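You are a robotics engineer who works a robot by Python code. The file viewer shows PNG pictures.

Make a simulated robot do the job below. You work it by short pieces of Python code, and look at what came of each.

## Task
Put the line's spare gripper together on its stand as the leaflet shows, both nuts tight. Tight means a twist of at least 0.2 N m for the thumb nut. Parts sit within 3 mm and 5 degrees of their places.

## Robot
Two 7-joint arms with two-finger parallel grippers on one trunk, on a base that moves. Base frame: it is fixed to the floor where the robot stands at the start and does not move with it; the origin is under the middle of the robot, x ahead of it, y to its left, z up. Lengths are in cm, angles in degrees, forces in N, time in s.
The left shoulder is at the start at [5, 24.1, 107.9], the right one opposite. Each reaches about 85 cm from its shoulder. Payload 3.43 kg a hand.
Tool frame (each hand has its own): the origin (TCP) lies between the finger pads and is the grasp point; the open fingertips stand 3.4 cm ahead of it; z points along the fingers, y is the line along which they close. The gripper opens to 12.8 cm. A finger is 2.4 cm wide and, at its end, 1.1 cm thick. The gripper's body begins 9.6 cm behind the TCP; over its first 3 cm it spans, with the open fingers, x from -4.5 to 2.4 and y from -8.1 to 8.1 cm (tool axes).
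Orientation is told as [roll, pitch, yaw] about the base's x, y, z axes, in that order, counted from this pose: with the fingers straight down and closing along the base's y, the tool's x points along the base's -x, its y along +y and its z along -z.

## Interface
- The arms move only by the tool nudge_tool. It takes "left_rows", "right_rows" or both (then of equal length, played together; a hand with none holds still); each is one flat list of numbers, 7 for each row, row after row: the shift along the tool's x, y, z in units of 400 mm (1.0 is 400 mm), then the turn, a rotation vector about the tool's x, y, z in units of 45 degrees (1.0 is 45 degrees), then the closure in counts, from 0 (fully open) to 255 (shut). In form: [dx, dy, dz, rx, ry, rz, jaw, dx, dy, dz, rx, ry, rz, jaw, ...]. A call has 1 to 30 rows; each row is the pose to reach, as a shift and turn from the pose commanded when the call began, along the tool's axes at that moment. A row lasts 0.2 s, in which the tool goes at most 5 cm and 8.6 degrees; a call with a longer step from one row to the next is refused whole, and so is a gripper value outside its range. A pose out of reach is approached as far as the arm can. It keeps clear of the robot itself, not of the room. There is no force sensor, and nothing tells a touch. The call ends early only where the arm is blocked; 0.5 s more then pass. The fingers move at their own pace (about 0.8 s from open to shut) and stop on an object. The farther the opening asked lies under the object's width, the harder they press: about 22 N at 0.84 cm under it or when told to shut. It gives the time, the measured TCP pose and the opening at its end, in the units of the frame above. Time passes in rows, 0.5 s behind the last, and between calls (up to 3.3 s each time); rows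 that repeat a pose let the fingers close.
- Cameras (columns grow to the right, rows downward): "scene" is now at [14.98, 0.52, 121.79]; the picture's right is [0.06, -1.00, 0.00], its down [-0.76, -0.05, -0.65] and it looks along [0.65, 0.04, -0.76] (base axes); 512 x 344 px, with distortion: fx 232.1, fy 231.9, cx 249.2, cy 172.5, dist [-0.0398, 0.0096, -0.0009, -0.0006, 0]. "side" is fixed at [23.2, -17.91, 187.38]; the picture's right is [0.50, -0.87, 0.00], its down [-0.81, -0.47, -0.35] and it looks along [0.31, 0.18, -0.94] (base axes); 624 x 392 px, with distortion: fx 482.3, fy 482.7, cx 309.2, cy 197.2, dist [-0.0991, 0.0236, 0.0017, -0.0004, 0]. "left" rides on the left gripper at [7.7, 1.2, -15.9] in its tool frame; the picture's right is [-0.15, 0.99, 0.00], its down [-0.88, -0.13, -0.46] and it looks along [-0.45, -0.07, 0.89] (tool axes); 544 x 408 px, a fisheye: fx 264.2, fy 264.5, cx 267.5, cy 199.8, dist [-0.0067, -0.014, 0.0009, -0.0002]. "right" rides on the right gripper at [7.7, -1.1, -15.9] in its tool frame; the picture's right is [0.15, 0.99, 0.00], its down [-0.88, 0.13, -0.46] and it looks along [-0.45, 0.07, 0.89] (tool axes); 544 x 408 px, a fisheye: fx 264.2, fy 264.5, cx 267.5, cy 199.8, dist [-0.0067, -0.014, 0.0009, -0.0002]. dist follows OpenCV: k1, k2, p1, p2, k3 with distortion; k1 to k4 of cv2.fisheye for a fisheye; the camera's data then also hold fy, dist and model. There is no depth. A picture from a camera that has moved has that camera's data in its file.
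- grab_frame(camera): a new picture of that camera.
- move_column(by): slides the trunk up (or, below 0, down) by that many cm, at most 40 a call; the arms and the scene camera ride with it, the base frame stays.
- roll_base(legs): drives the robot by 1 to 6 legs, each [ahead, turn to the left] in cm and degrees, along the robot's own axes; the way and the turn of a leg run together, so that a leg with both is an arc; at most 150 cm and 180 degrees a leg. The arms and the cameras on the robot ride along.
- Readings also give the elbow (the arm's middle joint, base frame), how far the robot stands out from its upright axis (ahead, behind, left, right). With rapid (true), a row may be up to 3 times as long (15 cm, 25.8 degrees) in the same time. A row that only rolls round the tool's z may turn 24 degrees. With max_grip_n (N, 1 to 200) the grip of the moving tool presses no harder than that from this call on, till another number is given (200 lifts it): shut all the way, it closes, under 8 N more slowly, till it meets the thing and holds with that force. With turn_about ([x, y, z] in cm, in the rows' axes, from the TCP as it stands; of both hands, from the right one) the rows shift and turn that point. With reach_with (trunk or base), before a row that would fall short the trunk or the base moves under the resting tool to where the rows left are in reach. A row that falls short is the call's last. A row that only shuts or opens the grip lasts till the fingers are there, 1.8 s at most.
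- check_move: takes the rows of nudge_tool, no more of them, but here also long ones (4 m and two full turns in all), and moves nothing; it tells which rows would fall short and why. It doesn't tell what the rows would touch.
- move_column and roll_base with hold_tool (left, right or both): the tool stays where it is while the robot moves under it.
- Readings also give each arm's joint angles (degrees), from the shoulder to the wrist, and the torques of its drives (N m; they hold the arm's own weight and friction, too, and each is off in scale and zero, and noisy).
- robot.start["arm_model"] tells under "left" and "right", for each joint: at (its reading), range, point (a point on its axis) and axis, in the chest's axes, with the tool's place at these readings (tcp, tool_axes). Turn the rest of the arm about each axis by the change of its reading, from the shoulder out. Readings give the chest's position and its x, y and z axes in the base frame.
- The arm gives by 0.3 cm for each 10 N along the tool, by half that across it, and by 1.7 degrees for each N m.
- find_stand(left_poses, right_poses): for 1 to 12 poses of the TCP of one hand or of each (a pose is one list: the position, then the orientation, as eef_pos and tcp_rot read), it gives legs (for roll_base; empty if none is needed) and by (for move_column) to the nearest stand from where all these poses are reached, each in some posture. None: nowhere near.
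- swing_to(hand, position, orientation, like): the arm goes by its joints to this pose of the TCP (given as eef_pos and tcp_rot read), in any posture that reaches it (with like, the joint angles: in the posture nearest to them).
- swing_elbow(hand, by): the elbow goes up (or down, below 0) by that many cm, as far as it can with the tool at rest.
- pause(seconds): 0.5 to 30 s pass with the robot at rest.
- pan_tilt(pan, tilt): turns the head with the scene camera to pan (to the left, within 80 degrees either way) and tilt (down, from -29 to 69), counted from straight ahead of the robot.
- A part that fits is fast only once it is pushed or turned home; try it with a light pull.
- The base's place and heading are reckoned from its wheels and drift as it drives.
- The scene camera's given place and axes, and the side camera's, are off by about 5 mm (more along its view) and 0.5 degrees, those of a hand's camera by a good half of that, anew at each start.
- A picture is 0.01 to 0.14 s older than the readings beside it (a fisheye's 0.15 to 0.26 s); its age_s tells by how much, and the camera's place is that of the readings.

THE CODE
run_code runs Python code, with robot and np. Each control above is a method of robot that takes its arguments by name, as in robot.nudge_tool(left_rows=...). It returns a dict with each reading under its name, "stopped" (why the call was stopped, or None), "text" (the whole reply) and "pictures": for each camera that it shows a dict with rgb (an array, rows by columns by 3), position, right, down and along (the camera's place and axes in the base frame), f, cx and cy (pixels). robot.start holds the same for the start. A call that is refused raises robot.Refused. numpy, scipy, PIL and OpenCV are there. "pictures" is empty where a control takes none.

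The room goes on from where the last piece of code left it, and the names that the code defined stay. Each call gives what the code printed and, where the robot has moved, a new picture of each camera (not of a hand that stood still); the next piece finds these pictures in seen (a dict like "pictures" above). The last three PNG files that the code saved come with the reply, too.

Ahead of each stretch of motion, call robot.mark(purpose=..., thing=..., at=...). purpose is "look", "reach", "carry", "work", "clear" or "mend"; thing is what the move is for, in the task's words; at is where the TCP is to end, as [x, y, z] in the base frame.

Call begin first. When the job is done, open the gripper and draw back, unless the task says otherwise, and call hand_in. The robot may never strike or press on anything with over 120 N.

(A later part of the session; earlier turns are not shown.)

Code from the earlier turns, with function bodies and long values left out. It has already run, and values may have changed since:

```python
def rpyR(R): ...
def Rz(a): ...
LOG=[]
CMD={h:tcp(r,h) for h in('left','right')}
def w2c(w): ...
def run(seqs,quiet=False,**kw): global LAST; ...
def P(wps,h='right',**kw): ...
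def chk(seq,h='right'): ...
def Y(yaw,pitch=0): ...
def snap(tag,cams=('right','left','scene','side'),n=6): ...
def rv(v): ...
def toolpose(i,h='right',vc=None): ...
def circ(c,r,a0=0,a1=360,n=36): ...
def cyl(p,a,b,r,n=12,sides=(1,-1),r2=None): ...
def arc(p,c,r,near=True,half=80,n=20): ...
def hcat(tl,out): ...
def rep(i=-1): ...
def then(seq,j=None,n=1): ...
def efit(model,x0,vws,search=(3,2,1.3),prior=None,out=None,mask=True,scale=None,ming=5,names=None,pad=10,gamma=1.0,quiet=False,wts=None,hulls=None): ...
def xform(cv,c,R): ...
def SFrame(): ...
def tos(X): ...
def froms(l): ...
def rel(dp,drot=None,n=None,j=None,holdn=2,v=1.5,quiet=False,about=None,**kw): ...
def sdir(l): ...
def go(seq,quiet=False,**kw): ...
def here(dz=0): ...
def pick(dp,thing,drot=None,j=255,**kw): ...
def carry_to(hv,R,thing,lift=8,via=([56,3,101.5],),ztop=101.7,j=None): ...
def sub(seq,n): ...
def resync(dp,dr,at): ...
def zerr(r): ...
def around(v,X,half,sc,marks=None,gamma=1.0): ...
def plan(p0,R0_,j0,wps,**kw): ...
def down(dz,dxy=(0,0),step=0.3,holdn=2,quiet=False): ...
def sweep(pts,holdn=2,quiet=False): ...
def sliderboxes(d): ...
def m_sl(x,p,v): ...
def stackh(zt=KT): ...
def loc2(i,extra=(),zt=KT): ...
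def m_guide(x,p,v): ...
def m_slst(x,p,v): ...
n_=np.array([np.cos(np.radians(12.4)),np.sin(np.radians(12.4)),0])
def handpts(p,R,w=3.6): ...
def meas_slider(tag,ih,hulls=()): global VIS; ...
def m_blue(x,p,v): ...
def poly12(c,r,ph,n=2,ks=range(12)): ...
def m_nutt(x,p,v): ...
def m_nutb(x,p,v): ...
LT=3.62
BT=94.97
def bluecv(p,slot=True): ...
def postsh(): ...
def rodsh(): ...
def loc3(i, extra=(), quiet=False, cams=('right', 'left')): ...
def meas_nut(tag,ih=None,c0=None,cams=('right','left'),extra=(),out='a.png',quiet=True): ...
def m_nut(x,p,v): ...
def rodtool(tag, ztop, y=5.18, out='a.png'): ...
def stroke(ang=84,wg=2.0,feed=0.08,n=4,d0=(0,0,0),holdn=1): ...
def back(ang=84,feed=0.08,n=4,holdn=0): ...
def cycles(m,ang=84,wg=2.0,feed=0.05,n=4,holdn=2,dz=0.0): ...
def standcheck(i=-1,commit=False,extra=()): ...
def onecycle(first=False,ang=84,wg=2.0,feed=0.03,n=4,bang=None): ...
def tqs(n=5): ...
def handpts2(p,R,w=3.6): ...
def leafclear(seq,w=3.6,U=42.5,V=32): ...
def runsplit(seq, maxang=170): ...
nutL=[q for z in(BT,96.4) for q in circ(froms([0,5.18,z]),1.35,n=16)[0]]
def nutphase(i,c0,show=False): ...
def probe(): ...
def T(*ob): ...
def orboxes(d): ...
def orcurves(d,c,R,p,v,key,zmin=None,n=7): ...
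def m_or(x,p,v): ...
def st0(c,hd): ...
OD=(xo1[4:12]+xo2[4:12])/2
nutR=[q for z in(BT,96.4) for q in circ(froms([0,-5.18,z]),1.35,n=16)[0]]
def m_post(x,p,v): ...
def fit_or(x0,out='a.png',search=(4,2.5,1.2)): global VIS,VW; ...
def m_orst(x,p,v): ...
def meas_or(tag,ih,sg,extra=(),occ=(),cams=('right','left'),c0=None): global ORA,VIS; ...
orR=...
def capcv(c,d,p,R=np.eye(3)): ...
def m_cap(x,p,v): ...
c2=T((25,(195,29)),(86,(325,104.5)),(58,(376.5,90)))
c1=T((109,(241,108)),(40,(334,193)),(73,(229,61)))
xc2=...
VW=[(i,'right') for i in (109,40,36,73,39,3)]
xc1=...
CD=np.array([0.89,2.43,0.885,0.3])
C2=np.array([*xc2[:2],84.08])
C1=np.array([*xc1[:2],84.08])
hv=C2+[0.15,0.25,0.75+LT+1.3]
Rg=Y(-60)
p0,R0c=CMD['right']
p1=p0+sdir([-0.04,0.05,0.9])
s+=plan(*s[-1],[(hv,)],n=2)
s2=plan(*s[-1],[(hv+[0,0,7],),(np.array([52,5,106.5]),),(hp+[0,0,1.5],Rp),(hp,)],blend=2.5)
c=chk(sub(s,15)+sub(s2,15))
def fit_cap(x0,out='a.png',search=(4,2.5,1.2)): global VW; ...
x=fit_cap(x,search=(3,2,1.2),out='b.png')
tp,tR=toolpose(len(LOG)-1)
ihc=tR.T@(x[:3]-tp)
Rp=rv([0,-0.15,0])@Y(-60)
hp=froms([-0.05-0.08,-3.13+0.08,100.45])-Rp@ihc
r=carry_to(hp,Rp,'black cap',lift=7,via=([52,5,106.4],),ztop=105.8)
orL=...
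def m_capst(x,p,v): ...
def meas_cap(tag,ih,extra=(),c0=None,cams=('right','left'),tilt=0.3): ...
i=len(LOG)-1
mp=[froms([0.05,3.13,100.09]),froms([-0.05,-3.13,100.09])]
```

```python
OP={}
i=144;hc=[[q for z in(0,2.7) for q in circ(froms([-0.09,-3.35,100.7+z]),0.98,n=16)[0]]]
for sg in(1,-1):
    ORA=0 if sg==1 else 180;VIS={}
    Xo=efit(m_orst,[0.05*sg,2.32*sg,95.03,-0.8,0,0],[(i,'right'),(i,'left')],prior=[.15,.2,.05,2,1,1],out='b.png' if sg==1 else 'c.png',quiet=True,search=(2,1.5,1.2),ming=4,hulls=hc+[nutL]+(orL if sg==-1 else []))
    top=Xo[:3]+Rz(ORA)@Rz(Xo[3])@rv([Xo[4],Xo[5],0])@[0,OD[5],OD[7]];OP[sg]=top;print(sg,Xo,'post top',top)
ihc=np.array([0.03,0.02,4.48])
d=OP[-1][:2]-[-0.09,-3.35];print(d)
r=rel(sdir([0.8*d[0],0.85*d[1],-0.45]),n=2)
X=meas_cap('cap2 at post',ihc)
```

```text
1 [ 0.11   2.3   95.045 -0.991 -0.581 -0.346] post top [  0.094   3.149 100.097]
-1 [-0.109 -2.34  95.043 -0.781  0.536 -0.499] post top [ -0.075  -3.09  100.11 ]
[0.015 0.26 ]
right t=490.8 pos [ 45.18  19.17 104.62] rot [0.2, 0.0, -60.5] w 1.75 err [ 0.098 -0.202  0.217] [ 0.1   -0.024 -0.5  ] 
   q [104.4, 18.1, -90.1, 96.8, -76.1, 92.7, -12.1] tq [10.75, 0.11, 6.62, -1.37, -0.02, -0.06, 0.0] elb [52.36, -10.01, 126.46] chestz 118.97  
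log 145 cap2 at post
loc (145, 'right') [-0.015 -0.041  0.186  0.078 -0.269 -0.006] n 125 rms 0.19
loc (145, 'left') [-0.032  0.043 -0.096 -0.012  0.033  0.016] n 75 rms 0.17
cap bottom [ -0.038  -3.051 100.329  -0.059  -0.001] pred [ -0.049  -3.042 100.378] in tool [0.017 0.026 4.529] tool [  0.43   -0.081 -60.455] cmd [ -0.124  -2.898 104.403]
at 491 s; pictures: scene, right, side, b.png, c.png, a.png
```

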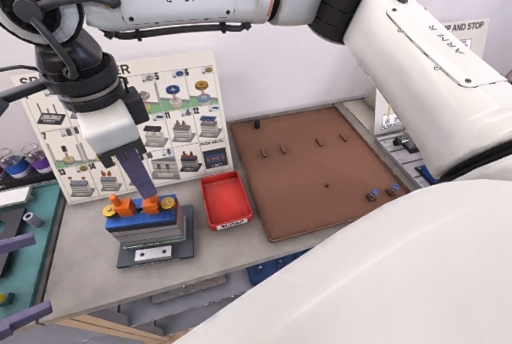

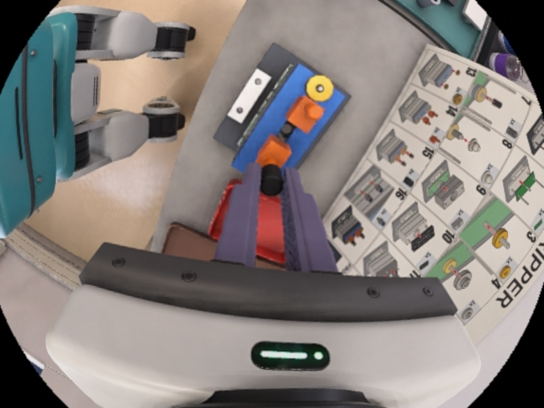

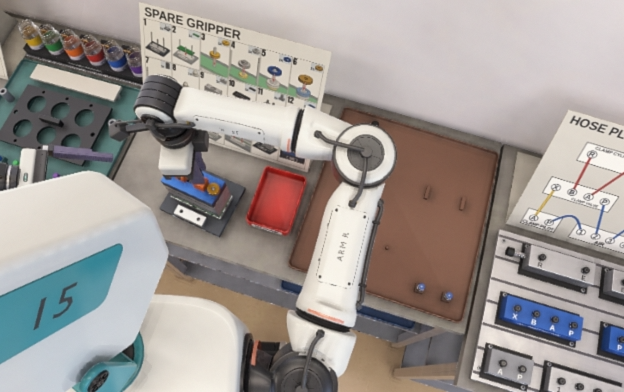

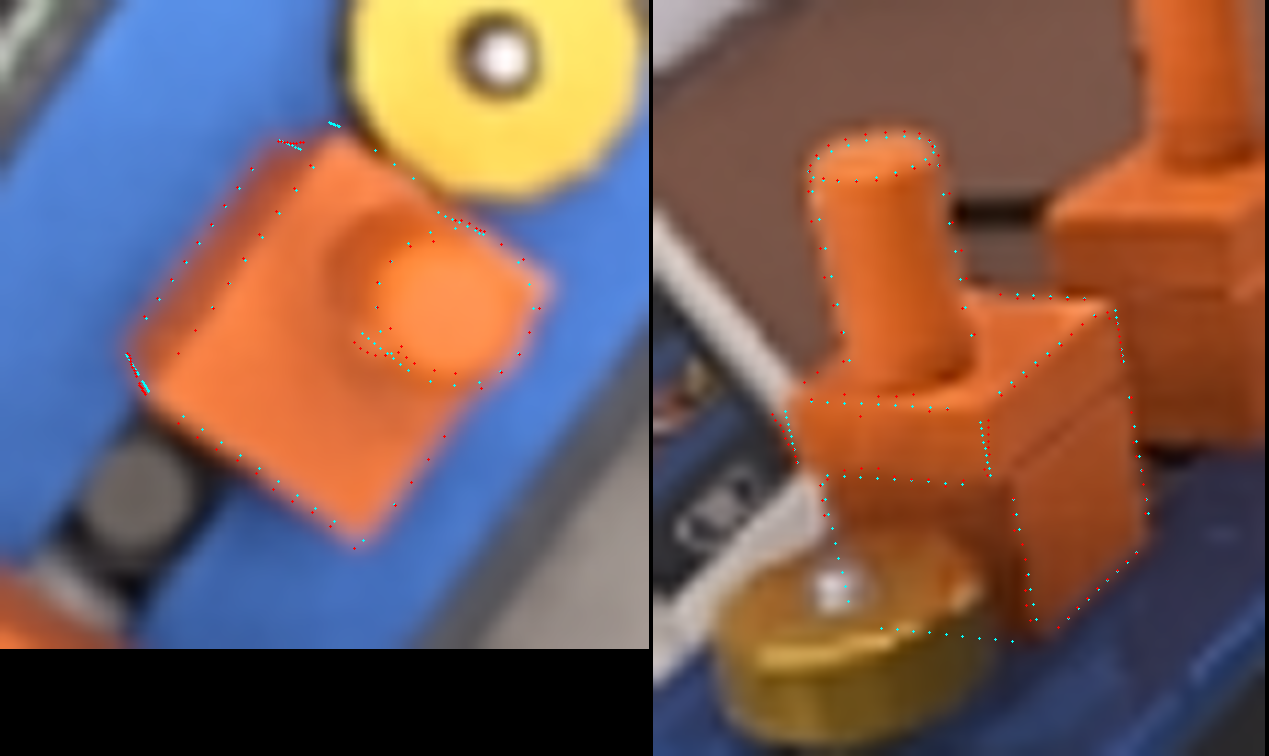

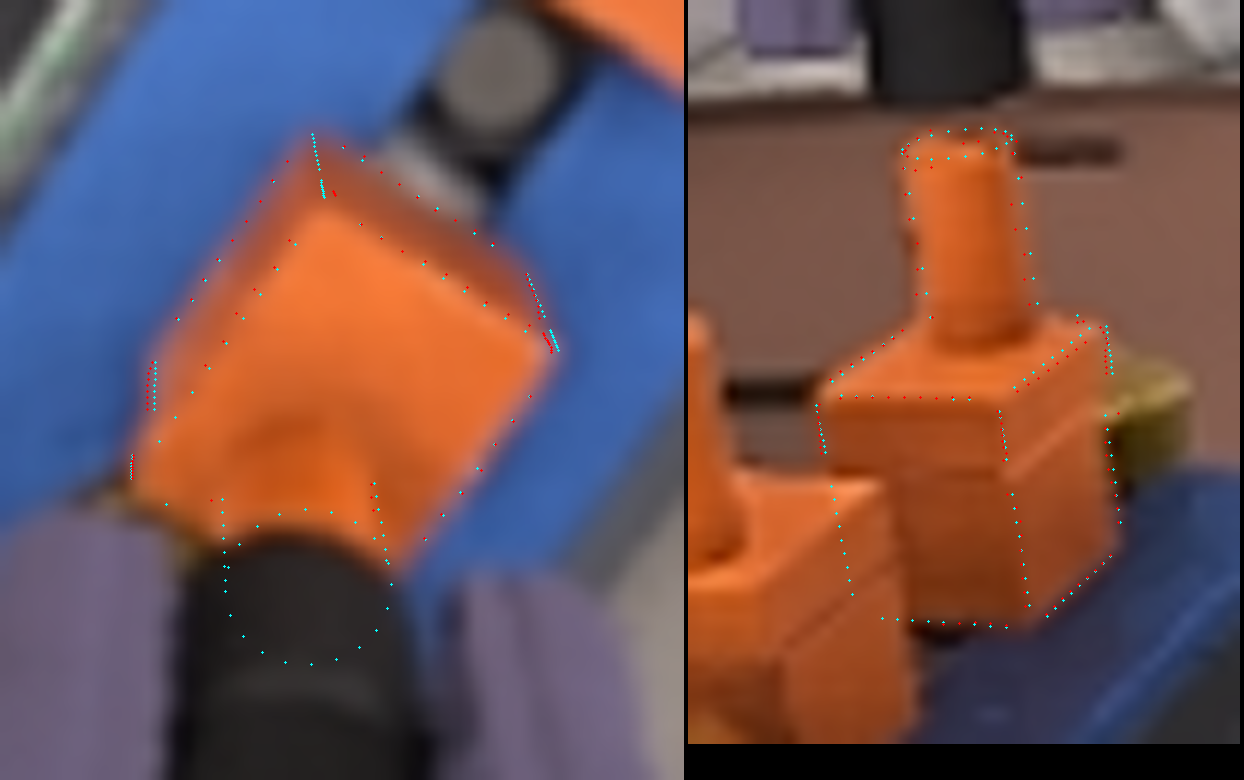

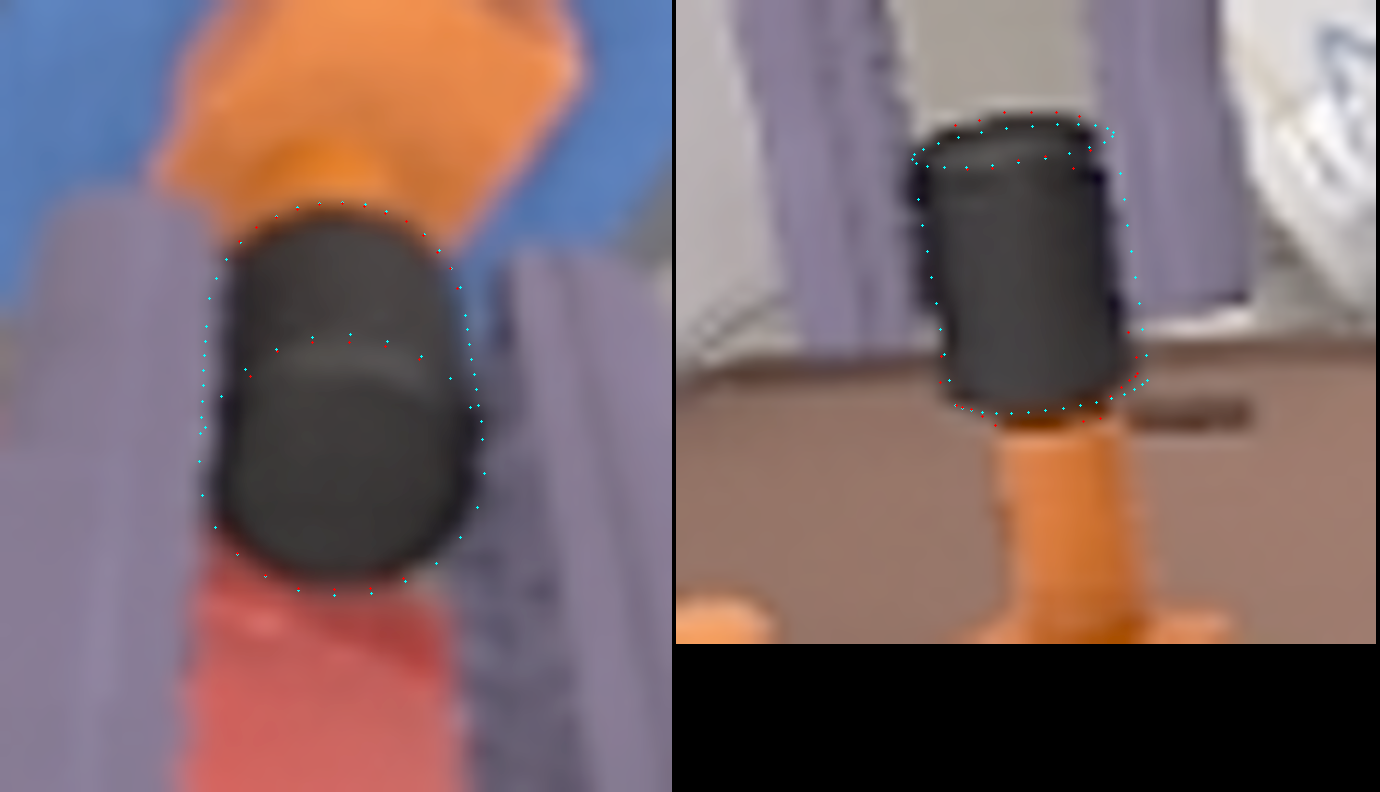

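```python
resync(sdir([-0.04,-0.04,0]),[0,0,0],here(0))
r=down(0.65,step=0.22,holdn=1);e=zerr(r);print(e)
if e<0.42:
    r=down(1.3,step=0.33,holdn=1);e=zerr(r);print(e)
    if e<0.5:
        robot.mark(purpose="work",thing="black cap",at=list(here(-0.3)))
        r=down(1.0,step=0.25);print(zerr(r))
X=meas_cap('cap2 on post',ihc)
```

```text
right t=491.7 pos [ 45.21  19.24 104.07] rot [0.2, 0.0, -60.5] w 1.75 err [ 0.165 -0.089  0.317] [ 0.1   -0.024 -0.5  ] 
   q [103.7, 18.2, -90.5, 97.2, -76.8, 92.1, -11.9] tq [10.92, -0.03, 6.73, -1.53, -0.07, -0.1, 0.01] elb [52.64, -10.16, 125.94] chestz 118.96  
0.3167608163804374
right t=492.8 pos [ 44.96  19.23 102.71] rot [0.3, -0.1, -60.5] w 1.75 err [-0.085 -0.099  0.257] [ 0.063 -0.16  -0.5  ] 
   q [102.5, 18.1, -91.4, 97.9, -78.2, 90.9, -11.3] tq [10.51, -0.48, 6.34, -1.05, 0.06, -0.34, 0.03] elb [52.37, -9.94, 125.28] chestz 118.97  
0.25676081638043513
right t=494.1 pos [ 45.1   19.15 102.39] rot [0.4, 0.1, -60.5] w 1.75 err [ 0.055 -0.179  0.937] [ 0.286 -0.148 -0.5  ] 
   q [102.1, 18.4, -91.5, 98.1, -78.6, 90.5, -11.4] tq [7.07, -1.38, 2.99, -0.76, 0.03, -0.71, 0.02] elb [52.57, -9.92, 125.06] chestz 118.84  
0.936760816380442
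log 146 cap2 on post
loc (146, 'right') [-0.031 -0.07   0.124  0.111 -0.274  0.048] n 106 rms 0.17
loc (146, 'left') [-0.02   0.049 -0.127 -0.01   0.011  0.03 ] n 76 rms 0.17
cap bottom [-0.123 -3.061 97.951  0.068  0.005] pred [-0.134 -3.056 98.005] in tool [0.021 0.027 4.534] tool [  0.679   0.066 -60.441] cmd [ -0.164  -2.938 101.453]
at 494 s; pictures: scene, right, side, a.png
```

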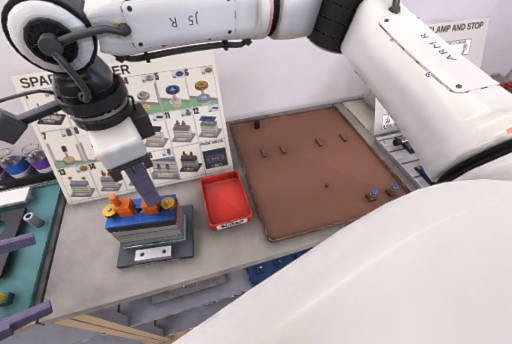

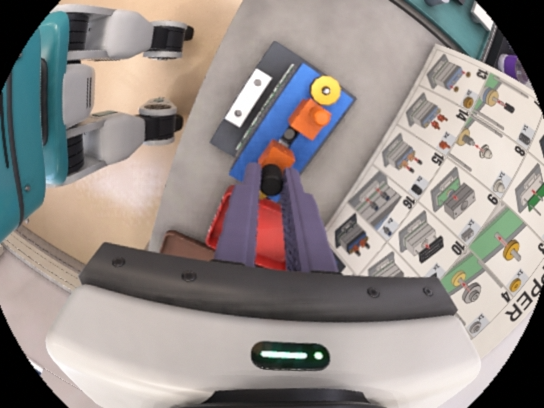

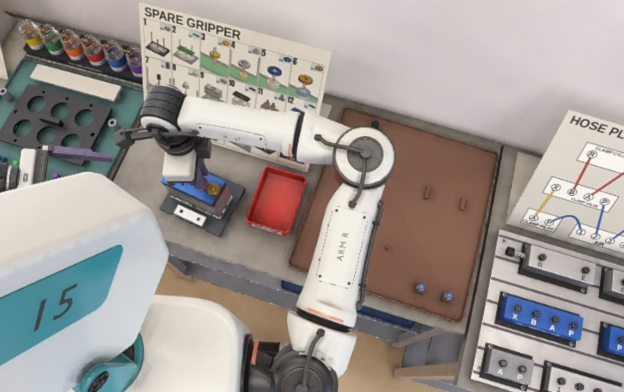

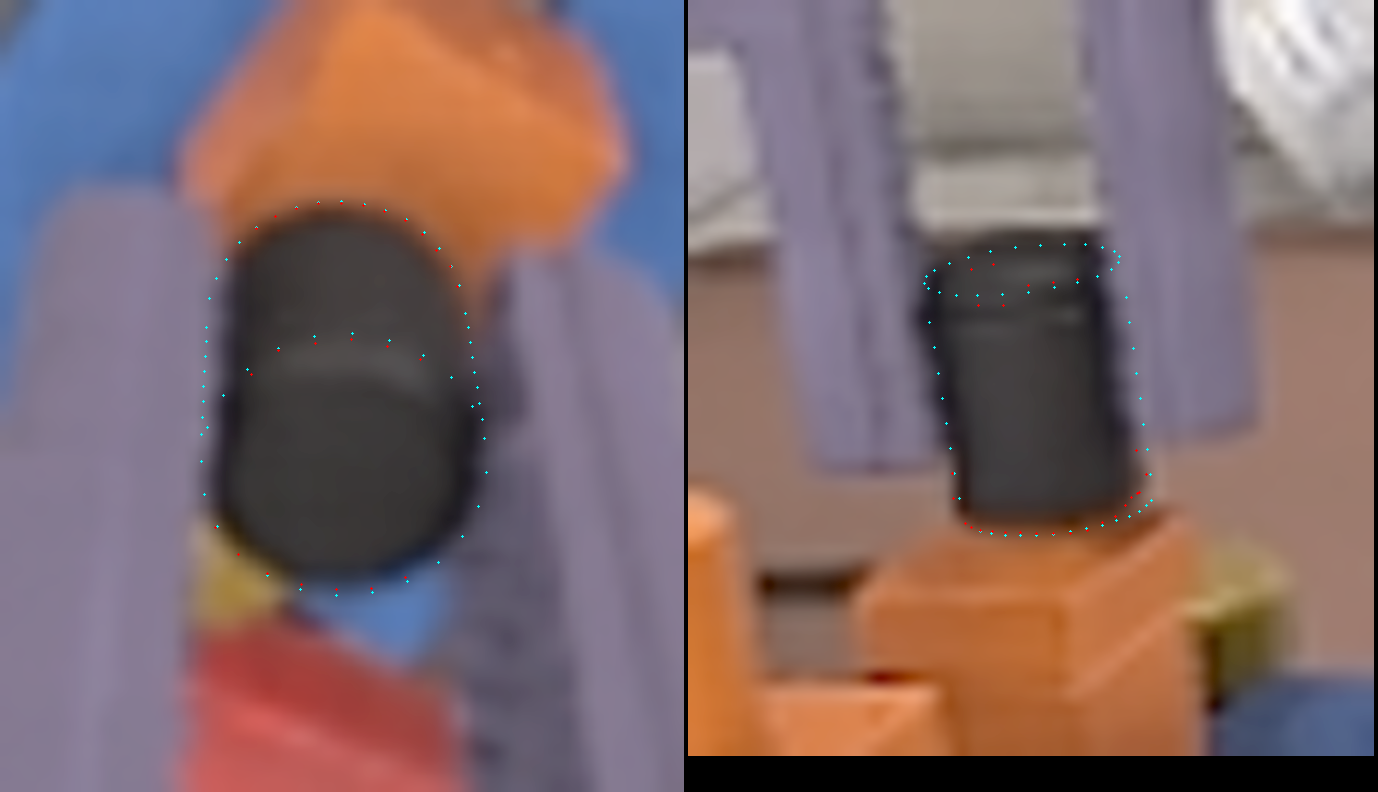

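```python
r=down(0.45,step=0.15);print(zerr(r))
X=meas_cap('cap2 pressed',ihc)
i=len(LOG)-1
hcat([around((i,'left'),froms([-0.1,-3.1,98.2]),16,20,gamma=0.7),around((i,'scene'),froms([-0.1,-3.1,98.2]),16,20,gamma=0.7)],'b.png')
```

```text
right t=495.2 pos [ 45.03  19.31 102.34] rot [0.7, 0.1, -60.5] w 1.72 err [-0.015 -0.019  1.337] [ 0.435 -0.408 -0.5  ] 
   q [102.0, 18.4, -91.6, 98.2, -78.9, 90.3, -11.3] tq [4.6, -1.43, 0.7, -0.44, 0.0, -1.02, -0.03] elb [52.38, -10.0, 125.22] chestz 118.84  
1.3367608163804476
log 147 cap2 pressed
loc (147, 'right') [-0.008 -0.117  0.115  0.16  -0.252  0.082] n 106 rms 0.16
loc (147, 'left') [-0.049  0.075 -0.065 -0.016  0.063  0.036] n 75 rms 0.24
cap bottom [-0.099 -3.084 97.894  0.096  0.08 ] pred [-0.129 -3.033 97.945] in tool [-0.029  0.026  4.531] tool [  0.883   0.109 -60.46 ] cmd [ -0.164  -2.938 101.003]
at 495 s; pictures: scene, side, a.png, b.png
```

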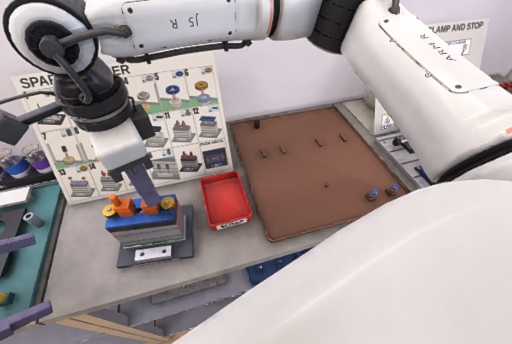

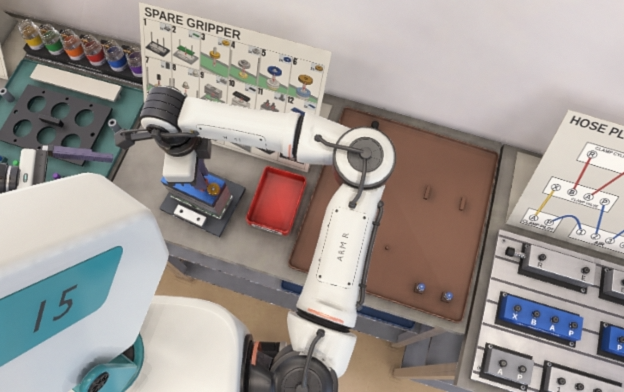

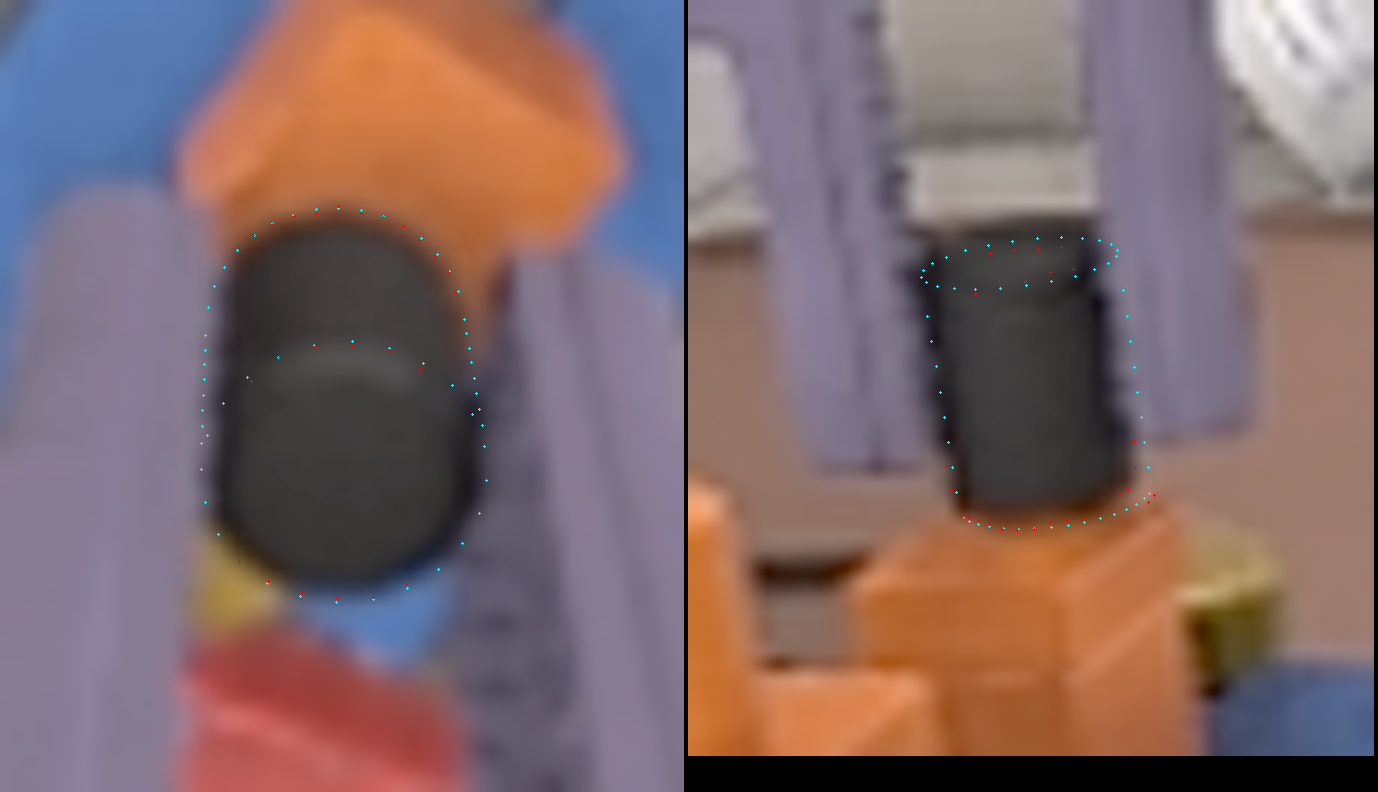

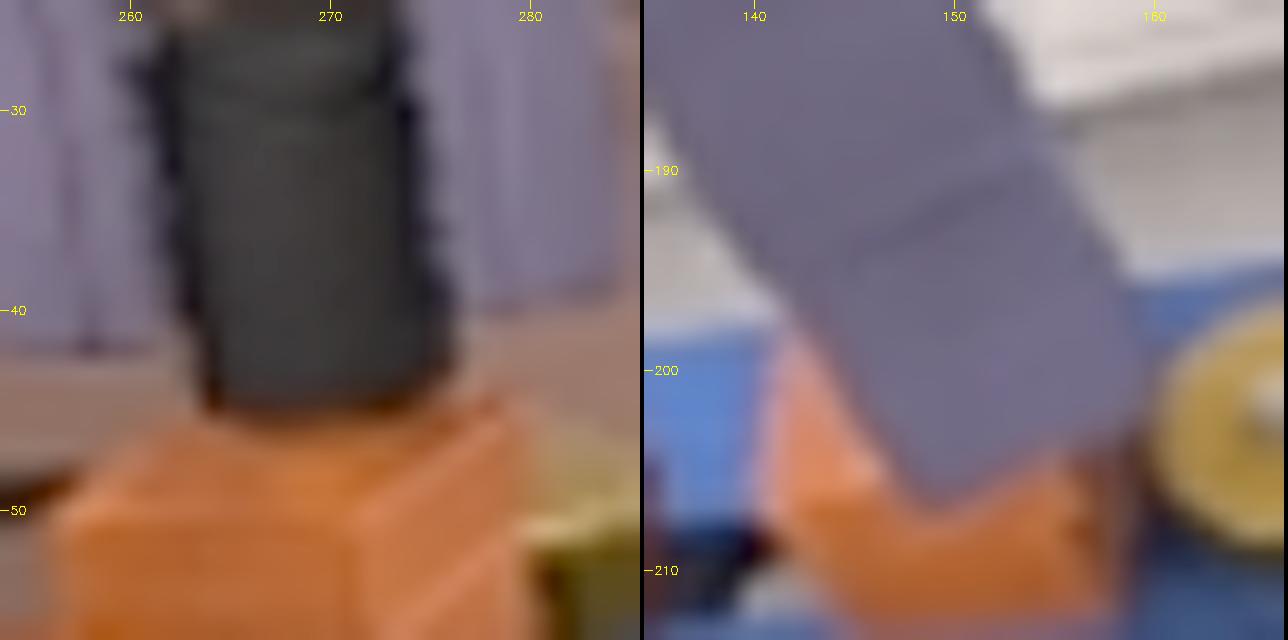

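```python
Rg=Y(5,-8);gp=C1+[0,0,1.6]-Rg@[0,0,LT-0.8];hv=gp+[0.15,0.2,1.2]
p0,R0c=CMD['right'];p1=p0+[0,0,1.05]
s=plan(p1,R0c,w2c(3.4),[(np.array([p1[0],p1[1],105.6]),),(np.array([55,2,104]),Y(-35)),(np.array([70,-5,99]),Y(0,-6)),(hv+[-0.8,-0.3,4.5],Rg),(hv+[0,0,0.7],)],blend=2.0)
s+=plan(*s[-1],[(hv,)],n=2)
Rp=Y(-60,-8);hp=froms([0,3.13,100.8+0.8+LT])
s2=plan(*s[-1],[(hv+[-0.5,0,5],),(np.array([68,-5,101]),),(np.array([54,4,107]),Y(-35,-8)),(hp+[0,0,1.5],Rp),(hp,)],blend=2.5)
print(len(s),len(s2),leafclear(s),leafclear(s2),max((handpts2(a,b)@n_).max() for a,b,c in s+s2));c=chk(sub(s,15)+sub(s2,15))
print([tos(a+b@[0,0,LT]).round(1) for a,b,c in s[:6]])
assert 'every row' in c['text'] and leafclear(s)>2
robot.mark(purpose="clear",thing="black cap",at=list(p1))
run({'right':[((p0+p1)/2,R0c,255),(p1,R0c,255),(p1,R0c,w2c(3.4))]},quiet=True)
robot.mark(purpose="reach",thing="black cap",at=list(hv))
r=go(then(s,n=2))
snap('over cap1');x=fit_cap(C1);tp,tR=toolpose(len(LOG)-1);gp=x+[0,0,1.6]-tR@[0,0.02,LT-0.8];print('move',gp-tp)
```

```text
20 20 4.450845588406992 4.406039092692032 81.65417052894347
30 rows: every row is in reach
[array([-0.2, -2.9, 99.7]), array([  0.1,  -3.6, 101.5]), array([  1.4,  -6.3, 101.7]), array([  2.9,  -9.5, 101.4]), array([  4.4, -12.6, 101.1]), array([  5.8, -15.8, 100.8])]
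right t=500.8 pos [80.03 -3.52 90.18] rot [0.1, -8.4, 4.5] w 3.41 err [-0.289 -0.274  0.507] [ 0.132 -0.39  -0.486] 
   q [84.5, 42.2, -91.7, 56.4, -95.7, 76.8, -140.8] tq [12.46, 0.8, 5.38, -0.15, -0.08, -0.08, 0.04] elb [53.14, -22.57, 116.92] chestz 119.4  
log 148 over cap1
[80.593 -3.444 84.081] in tool [0.276 0.088 6.114] minus tcp [ 0.609  0.139 -6.089] [ 0.021 -8.381  4.502]
tool [79.984 -3.582 90.17 ] [ 0.021 -8.381  4.502] minus cmd [-0.335 -0.336  0.498] [ 0.052 -0.378 -0.495]
move [ 0.201  0.086 -1.7  ]
at 501 s; pictures: scene, right, side, a.png
```

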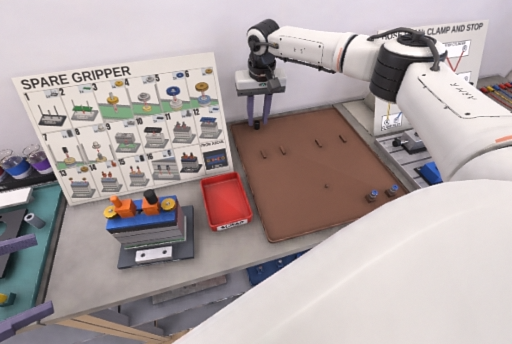

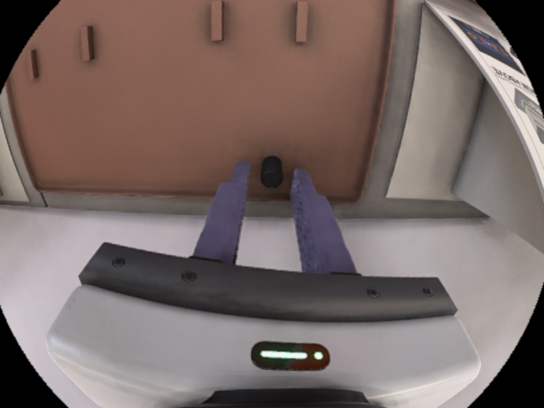

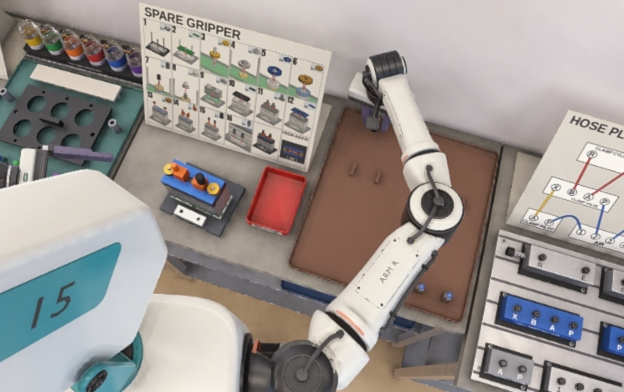

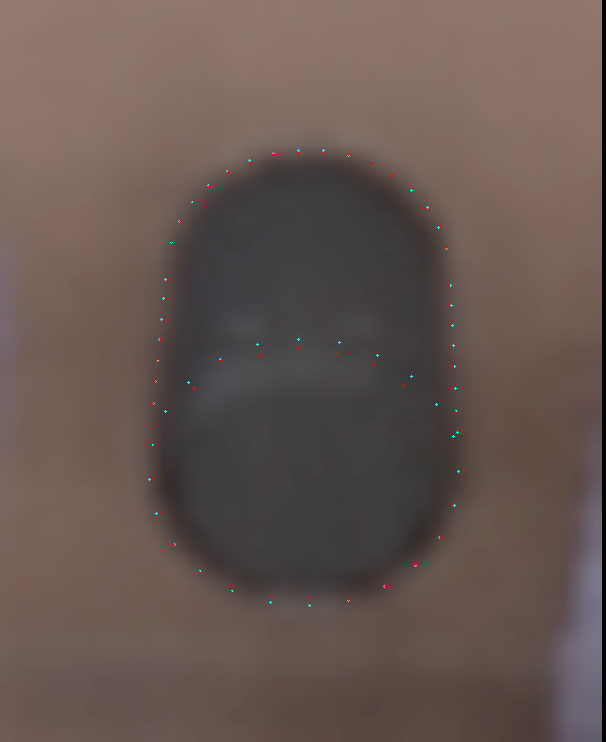

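```python
r=pick(np.array([0.18,0.08,-1.65]),'black cap')
snap('cap1 gripped');x=fit_cap(x,search=(3,2,1.2),out='b.png');tp,tR=toolpose(len(LOG)-1);ihc=tR.T@(x[:3]-tp);pit=rpyR(tR)[1]
assert abs(r['right_gripper_width']-1.75)<0.12 and abs(ihc[0]-0.25)<0.5
ihc[1]=0.025
Rp=rv([0,-0.1,0])@Y(-60,pit+0.05);hp=froms([OP[1][0]-0.07,OP[1][1]+0.1,100.45])-Rp@ihc
robot.mark(purpose="carry",thing="black cap",at=list(hp))
s=P([(here(5)+[-0.5,0,0],),(np.array([68,-5,101]),),(np.array([53,6,106.8]),Y(-40,pit)),(hp+[0,0,1.9],Rp),(hp+[0,0,0.7],)],blend=2.0);s+=plan(*s[-1],[(hp,)],n=2)
print([tos(a+b@ihc).round(1) for a,b,c in s[-10:]],leafclear(s));assert leafclear(s)>2
r=go(then(s,n=2))
capR=[[q for z in(97.8,100.7) for q in circ(froms([-0.1,-3.08,z]),0.98,n=16)[0]]]
X=meas_cap('cap1 over post',ihc,extra=capR,tilt=0.6)
```

```text
right t=502.5 pos [80.45 -3.69 88.52] rot [0.1, -8.4, 4.5] w 1.69 err [-0.049 -0.524  0.497] [ 0.132 -0.39  -0.486] 
   q [82.8, 41.1, -91.7, 53.9, -95.8, 74.9, -142.1] tq [12.59, 0.96, 5.3, -0.38, -0.06, -0.11, -0.01] elb [53.48, -21.92, 116.24] chestz 119.4  
log 149 cap1 gripped
[80.639 -3.636 84.077] in tool [ 0.382 -0.021  4.369] minus tcp [ 0.26  -0.    -4.378] [ 0.005 -8.383  4.488]
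tool [80.38  -3.636 88.455] [ 0.005 -8.383  4.488] minus cmd [-0.12  -0.469  0.433] [ 0.036 -0.382 -0.511]
[array([  6.7, -16.2, 102.4]), array([  5.5, -12.9, 102.4]), array([  4.3,  -9.5, 102.4]), array([  3.2,  -6.1, 102.4]), array([  2. ,  -2.7, 102.4]), array([  0.9,   0.7, 102.4]), array([  0.2,   2.9, 102. ]), array([  0. ,   3.2, 101.2]), array([  0. ,   3.2, 100.8]), array([  0. ,   3.2, 100.4])] 4.315229054811541
right t=507.4 pos [ 44.65  25.47 105.1 ] rot [0.1, -8.6, -60.5] w 1.69 err [ 0.094 -0.248  0.272] [-0.182 -0.118 -0.485] 
   q [106.7, -0.2, -94.5, 75.6, -75.1, 98.1, -16.0] tq [11.33, 1.47, 5.96, -1.84, 0.0, 0.27, -0.03] elb [47.83, -0.88, 128.3] chestz 119.26  
log 150 cap1 over post
loc (150, 'right') [-0.004 -0.036  0.072  0.253 -0.202  0.035] n 93 rms 0.21
loc (150, 'left') [ 0.02   0.025 -0.055 -0.022  0.012  0.03 ] n 73 rms 0.17
cap bottom [  0.092   2.962 100.756   0.231   0.494] pred [  0.085   2.983 100.789] in tool [0.366 0.022 4.405] tool [  0.302  -8.487 -60.588] cmd [ -0.114   3.469 104.828]
at 507 s; pictures: scene, right, side, b.png, a.png
```

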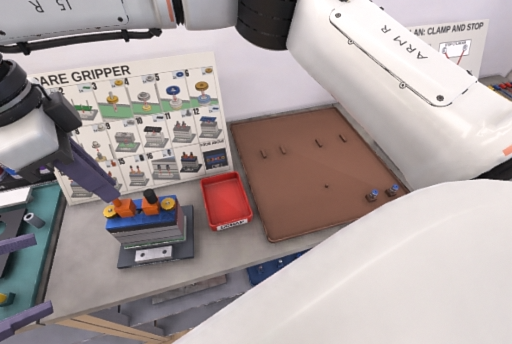

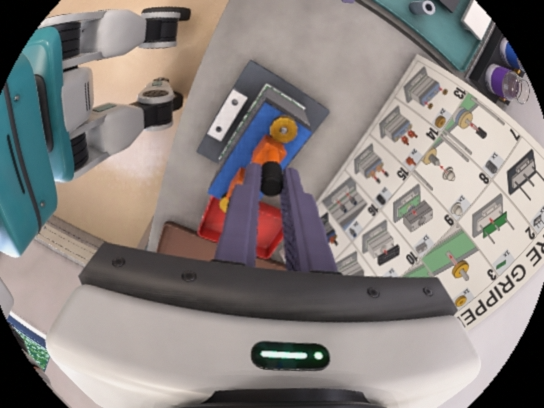

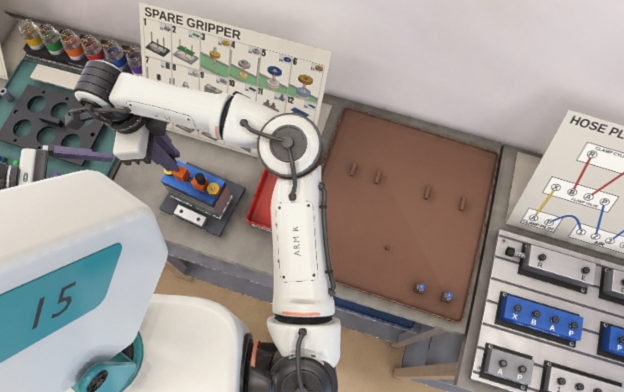

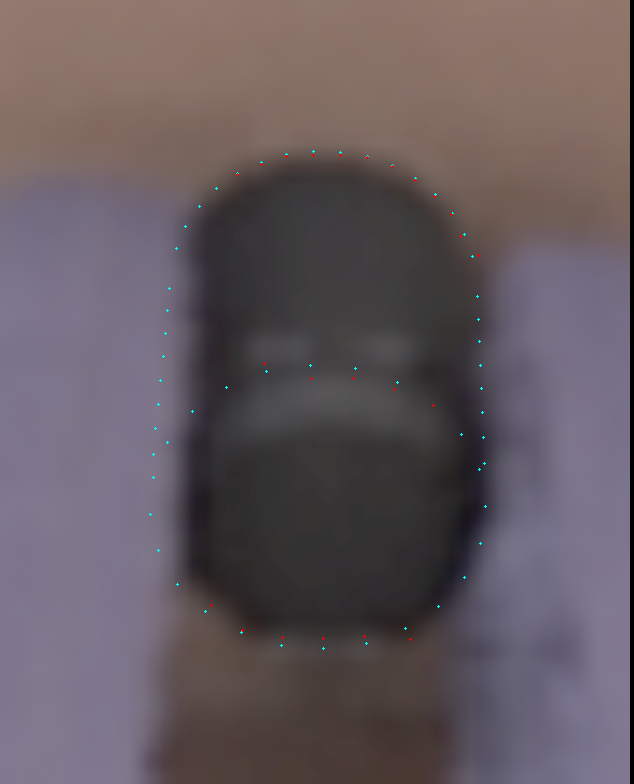

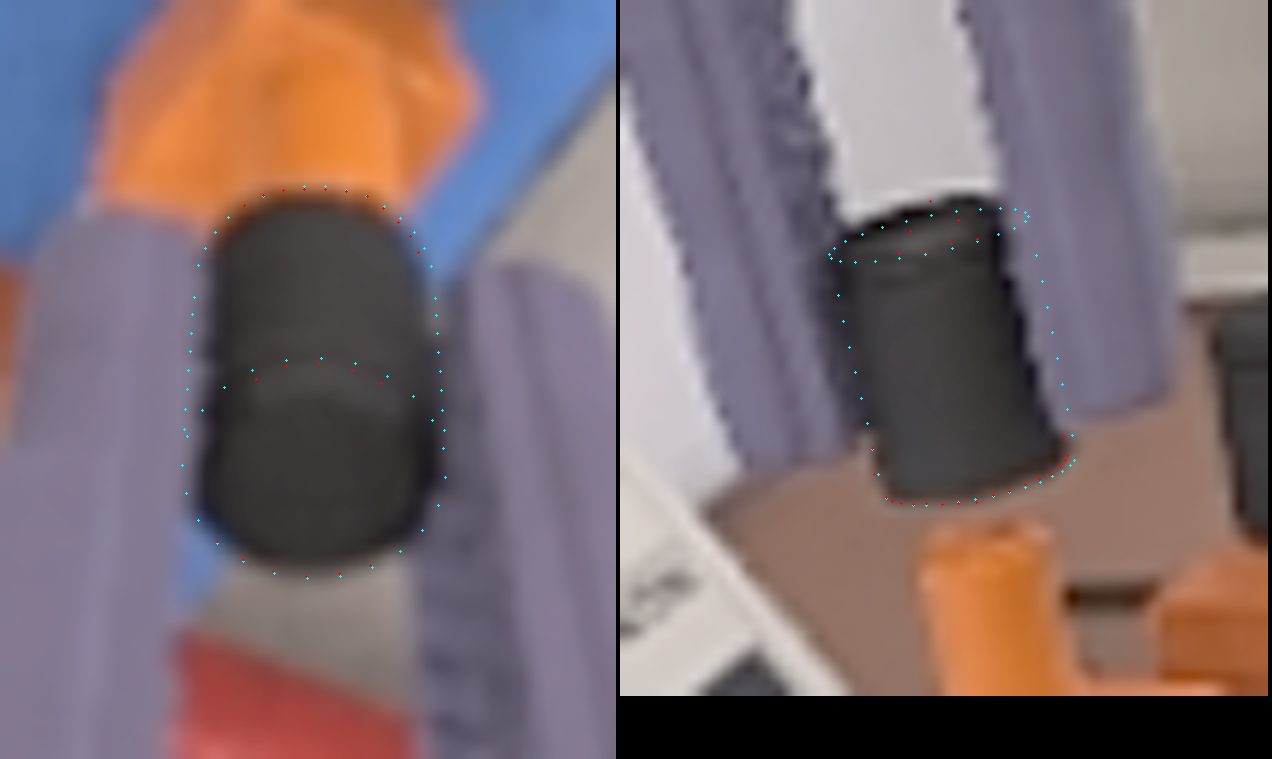

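```python
ihc=np.array([0.37,0.022,4.40])
r=rel(sdir([-0.01,0.13,-0.45]),n=2)
X=meas_cap('cap1 at post',ihc,extra=capR,tilt=0.6)
```

```text
right t=508.3 pos [ 44.45  25.69 104.68] rot [0.1, -8.5, -60.5] w 1.69 err [-0.085 -0.156  0.302] [-0.095 -0.069 -0.485] 
   q [106.3, -0.5, -94.9, 75.3, -75.5, 97.7, -16.2] tq [11.39, 1.91, 6.13, -1.42, 0.0, 0.2, 0.02] elb [47.95, -1.13, 127.81] chestz 119.26  
log 151 cap1 at post
loc (151, 'right') [ 0.12  -0.067 -0.045  0.018 -0.173  0.038] n 93 rms 0.22
loc (151, 'left') [-0.005  0.047 -0.055 -0.05   0.041  0.073] n 76 rms 0.18
cap bottom [  0.045   3.234 100.381  -2.133  -0.135] pred [  0.116   3.163 100.15 ] in tool [ 0.429 -0.012  4.157] tool [  0.191  -8.625 -60.478] cmd [ -0.124   3.599 104.378]
at 508 s; pictures: scene, right, side, a.png
```

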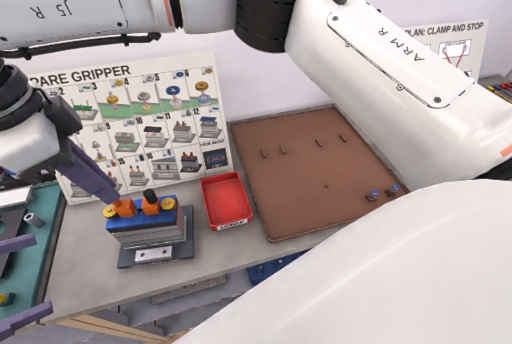

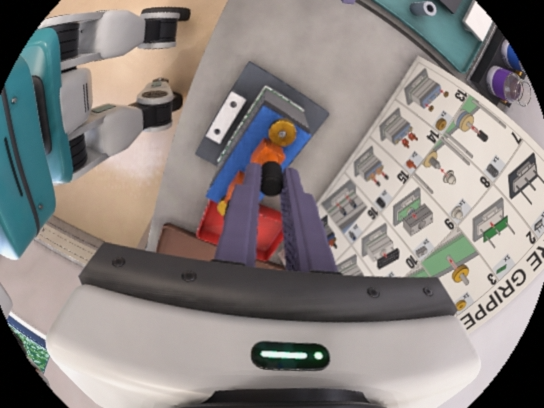

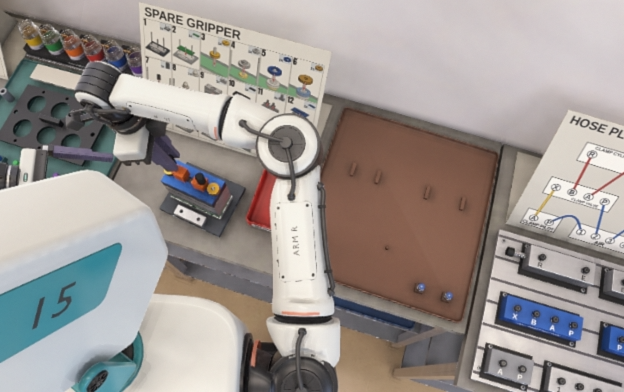

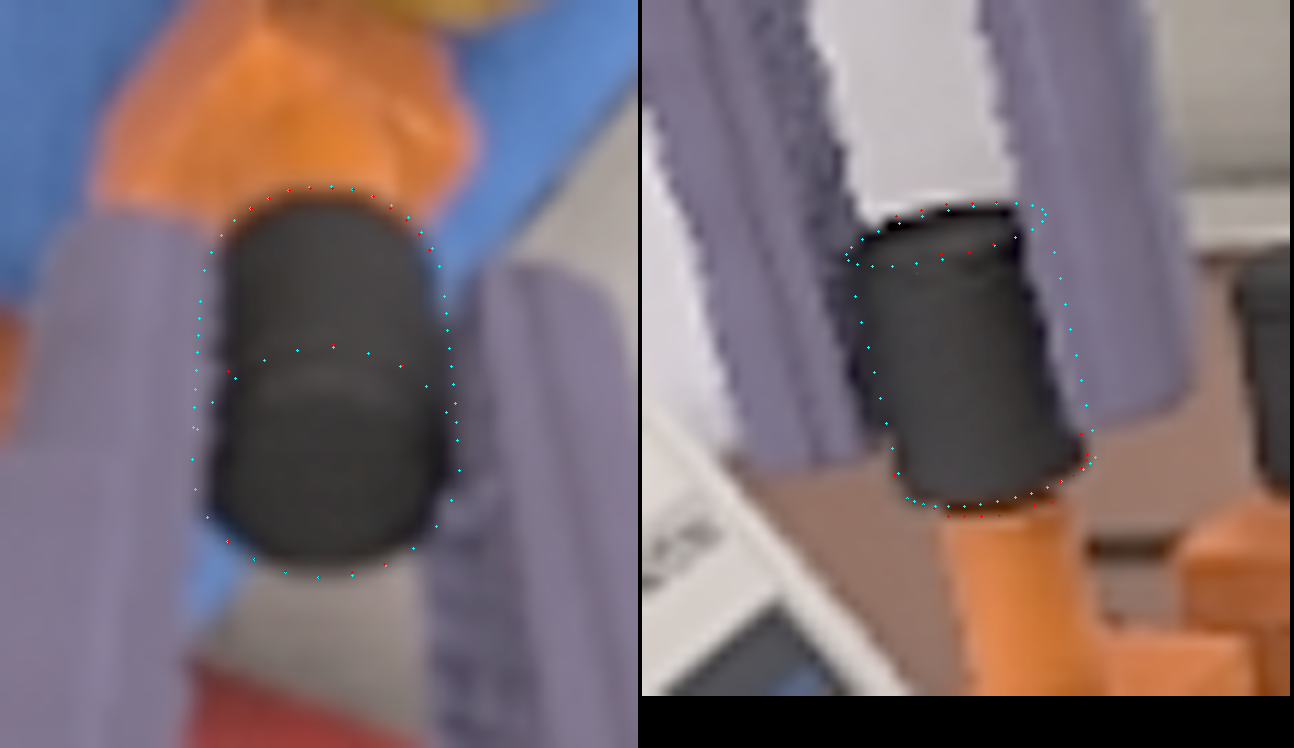

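```python
resync(sdir([0.0,-0.02,0]),[0,0,0],here(0))
r=down(0.65,step=0.22,holdn=1);e=zerr(r);print(e)
if e<0.48:
    r=down(1.3,step=0.33,holdn=1);e=zerr(r);print(e)
    if e<0.55:
        robot.mark(purpose="work",thing="black cap",at=list(here(-0.3)))
        r=down(1.25,step=0.25);print(zerr(r))
X=meas_cap('cap1 on post',ihc,extra=capR,tilt=0.3)
```

```text
right t=509.2 pos [ 44.59  25.77 104.53] rot [0.2, -8.7, -60.6] w 1.69 err [ 0.053 -0.056  0.802] [-0.22  -0.253 -0.571] 
   q [106.1, -0.8, -95.0, 75.1, -75.7, 97.6, -16.1] tq [8.64, 0.38, 3.94, -1.26, 0.05, -0.47, 0.02] elb [47.78, -0.59, 127.68] chestz 119.27  
0.8022608856579296
log 152 cap1 on post
loc (152, 'right') [ 0.006 -0.014 -0.099  0.08  -0.032  0.092] n 91 rms 0.18
loc (152, 'left') [ 0.004  0.048 -0.053 -0.056  0.013  0.07 ] n 74 rms 0.19
cap bottom [  0.037   3.348 100.186  -0.23   -0.   ] pred [ 0.1    3.279 99.997] in tool [ 0.429 -0.005  4.2  ] tool [  0.252  -8.67  -60.507] cmd [ -0.124   3.579 103.728]
at 509 s; pictures: scene, side, a.png
```

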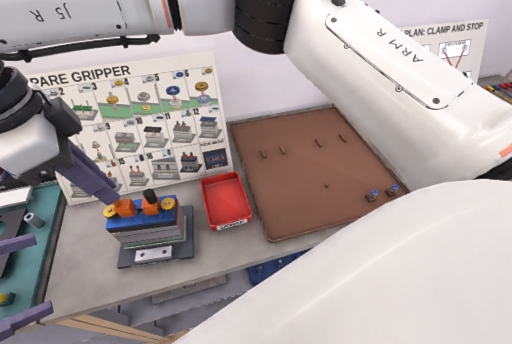

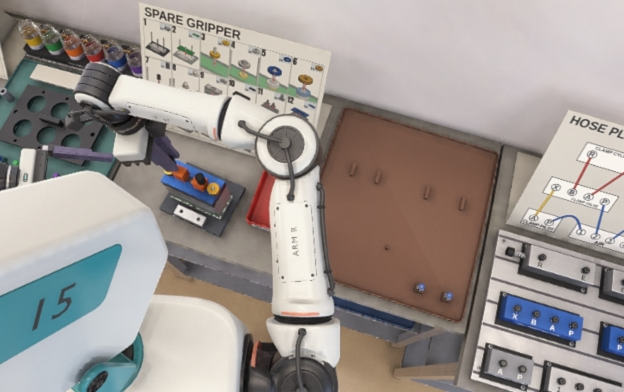

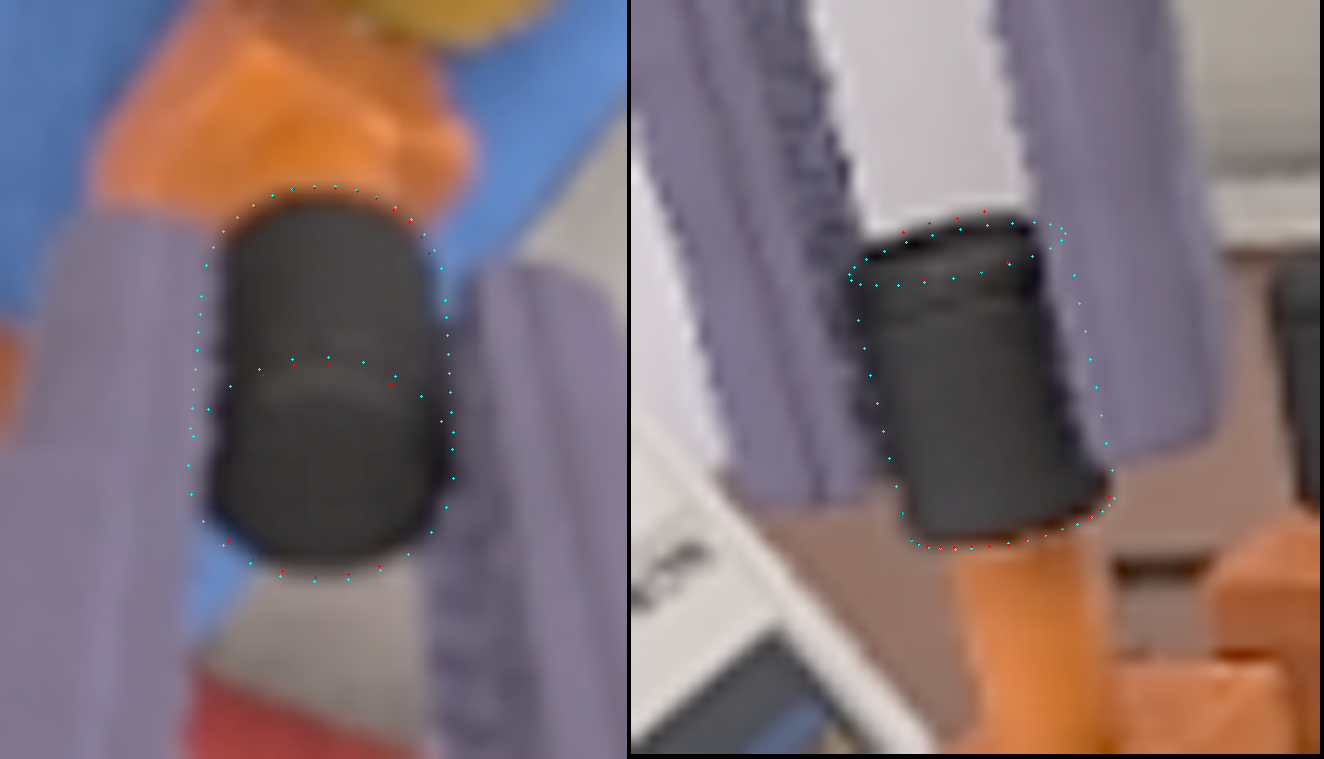

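```python
import inspect
robot.mark(purpose="mend",thing="left cap onto the left finger's post",at=list(here(0)+sdir([0.01,-0.16,0])))
r=sweep([(0,0,0.38),(0,-0.08,0.38),(0.01,-0.16,0.38),(0.01,-0.16,0.2),(0.01,-0.16,0)])
print(zerr(r))
X=meas_cap('cap2 slid',ihc,extra=capR)
```

```text
right t=511.0 pos [ 44.57  25.47 104.06] rot [0.2, -8.4, -60.6] w 1.67 err [ 0.01  -0.198  0.332] [ 0.041 -0.105 -0.571] 
   q [105.8, 0.1, -95.1, 76.5, -75.9, 96.9, -15.6] tq [11.41, 0.83, 6.17, -1.64, 0.0, 0.25, 0.0] elb [48.34, -1.22, 127.68] chestz 119.24  
0.33226088565793077
log 153 cap2 slid
loc (153, 'right') [-0.028 -0.091 -0.033  0.112 -0.109  0.144] n 94 rms 0.23
loc (153, 'left') [ 0.02   0.025 -0.101 -0.049  0.018  0.107] n 75 rms 0.19
cap bottom [ 0.041  3.013 99.739 -0.102 -0.01 ] pred [ 0.075  2.955 99.584] in tool [0.414 0.017 4.238] tool [  0.339  -8.314 -60.503] cmd [ -0.114   3.419 103.728]
at 511 s; pictures: scene, right, side, a.png
```

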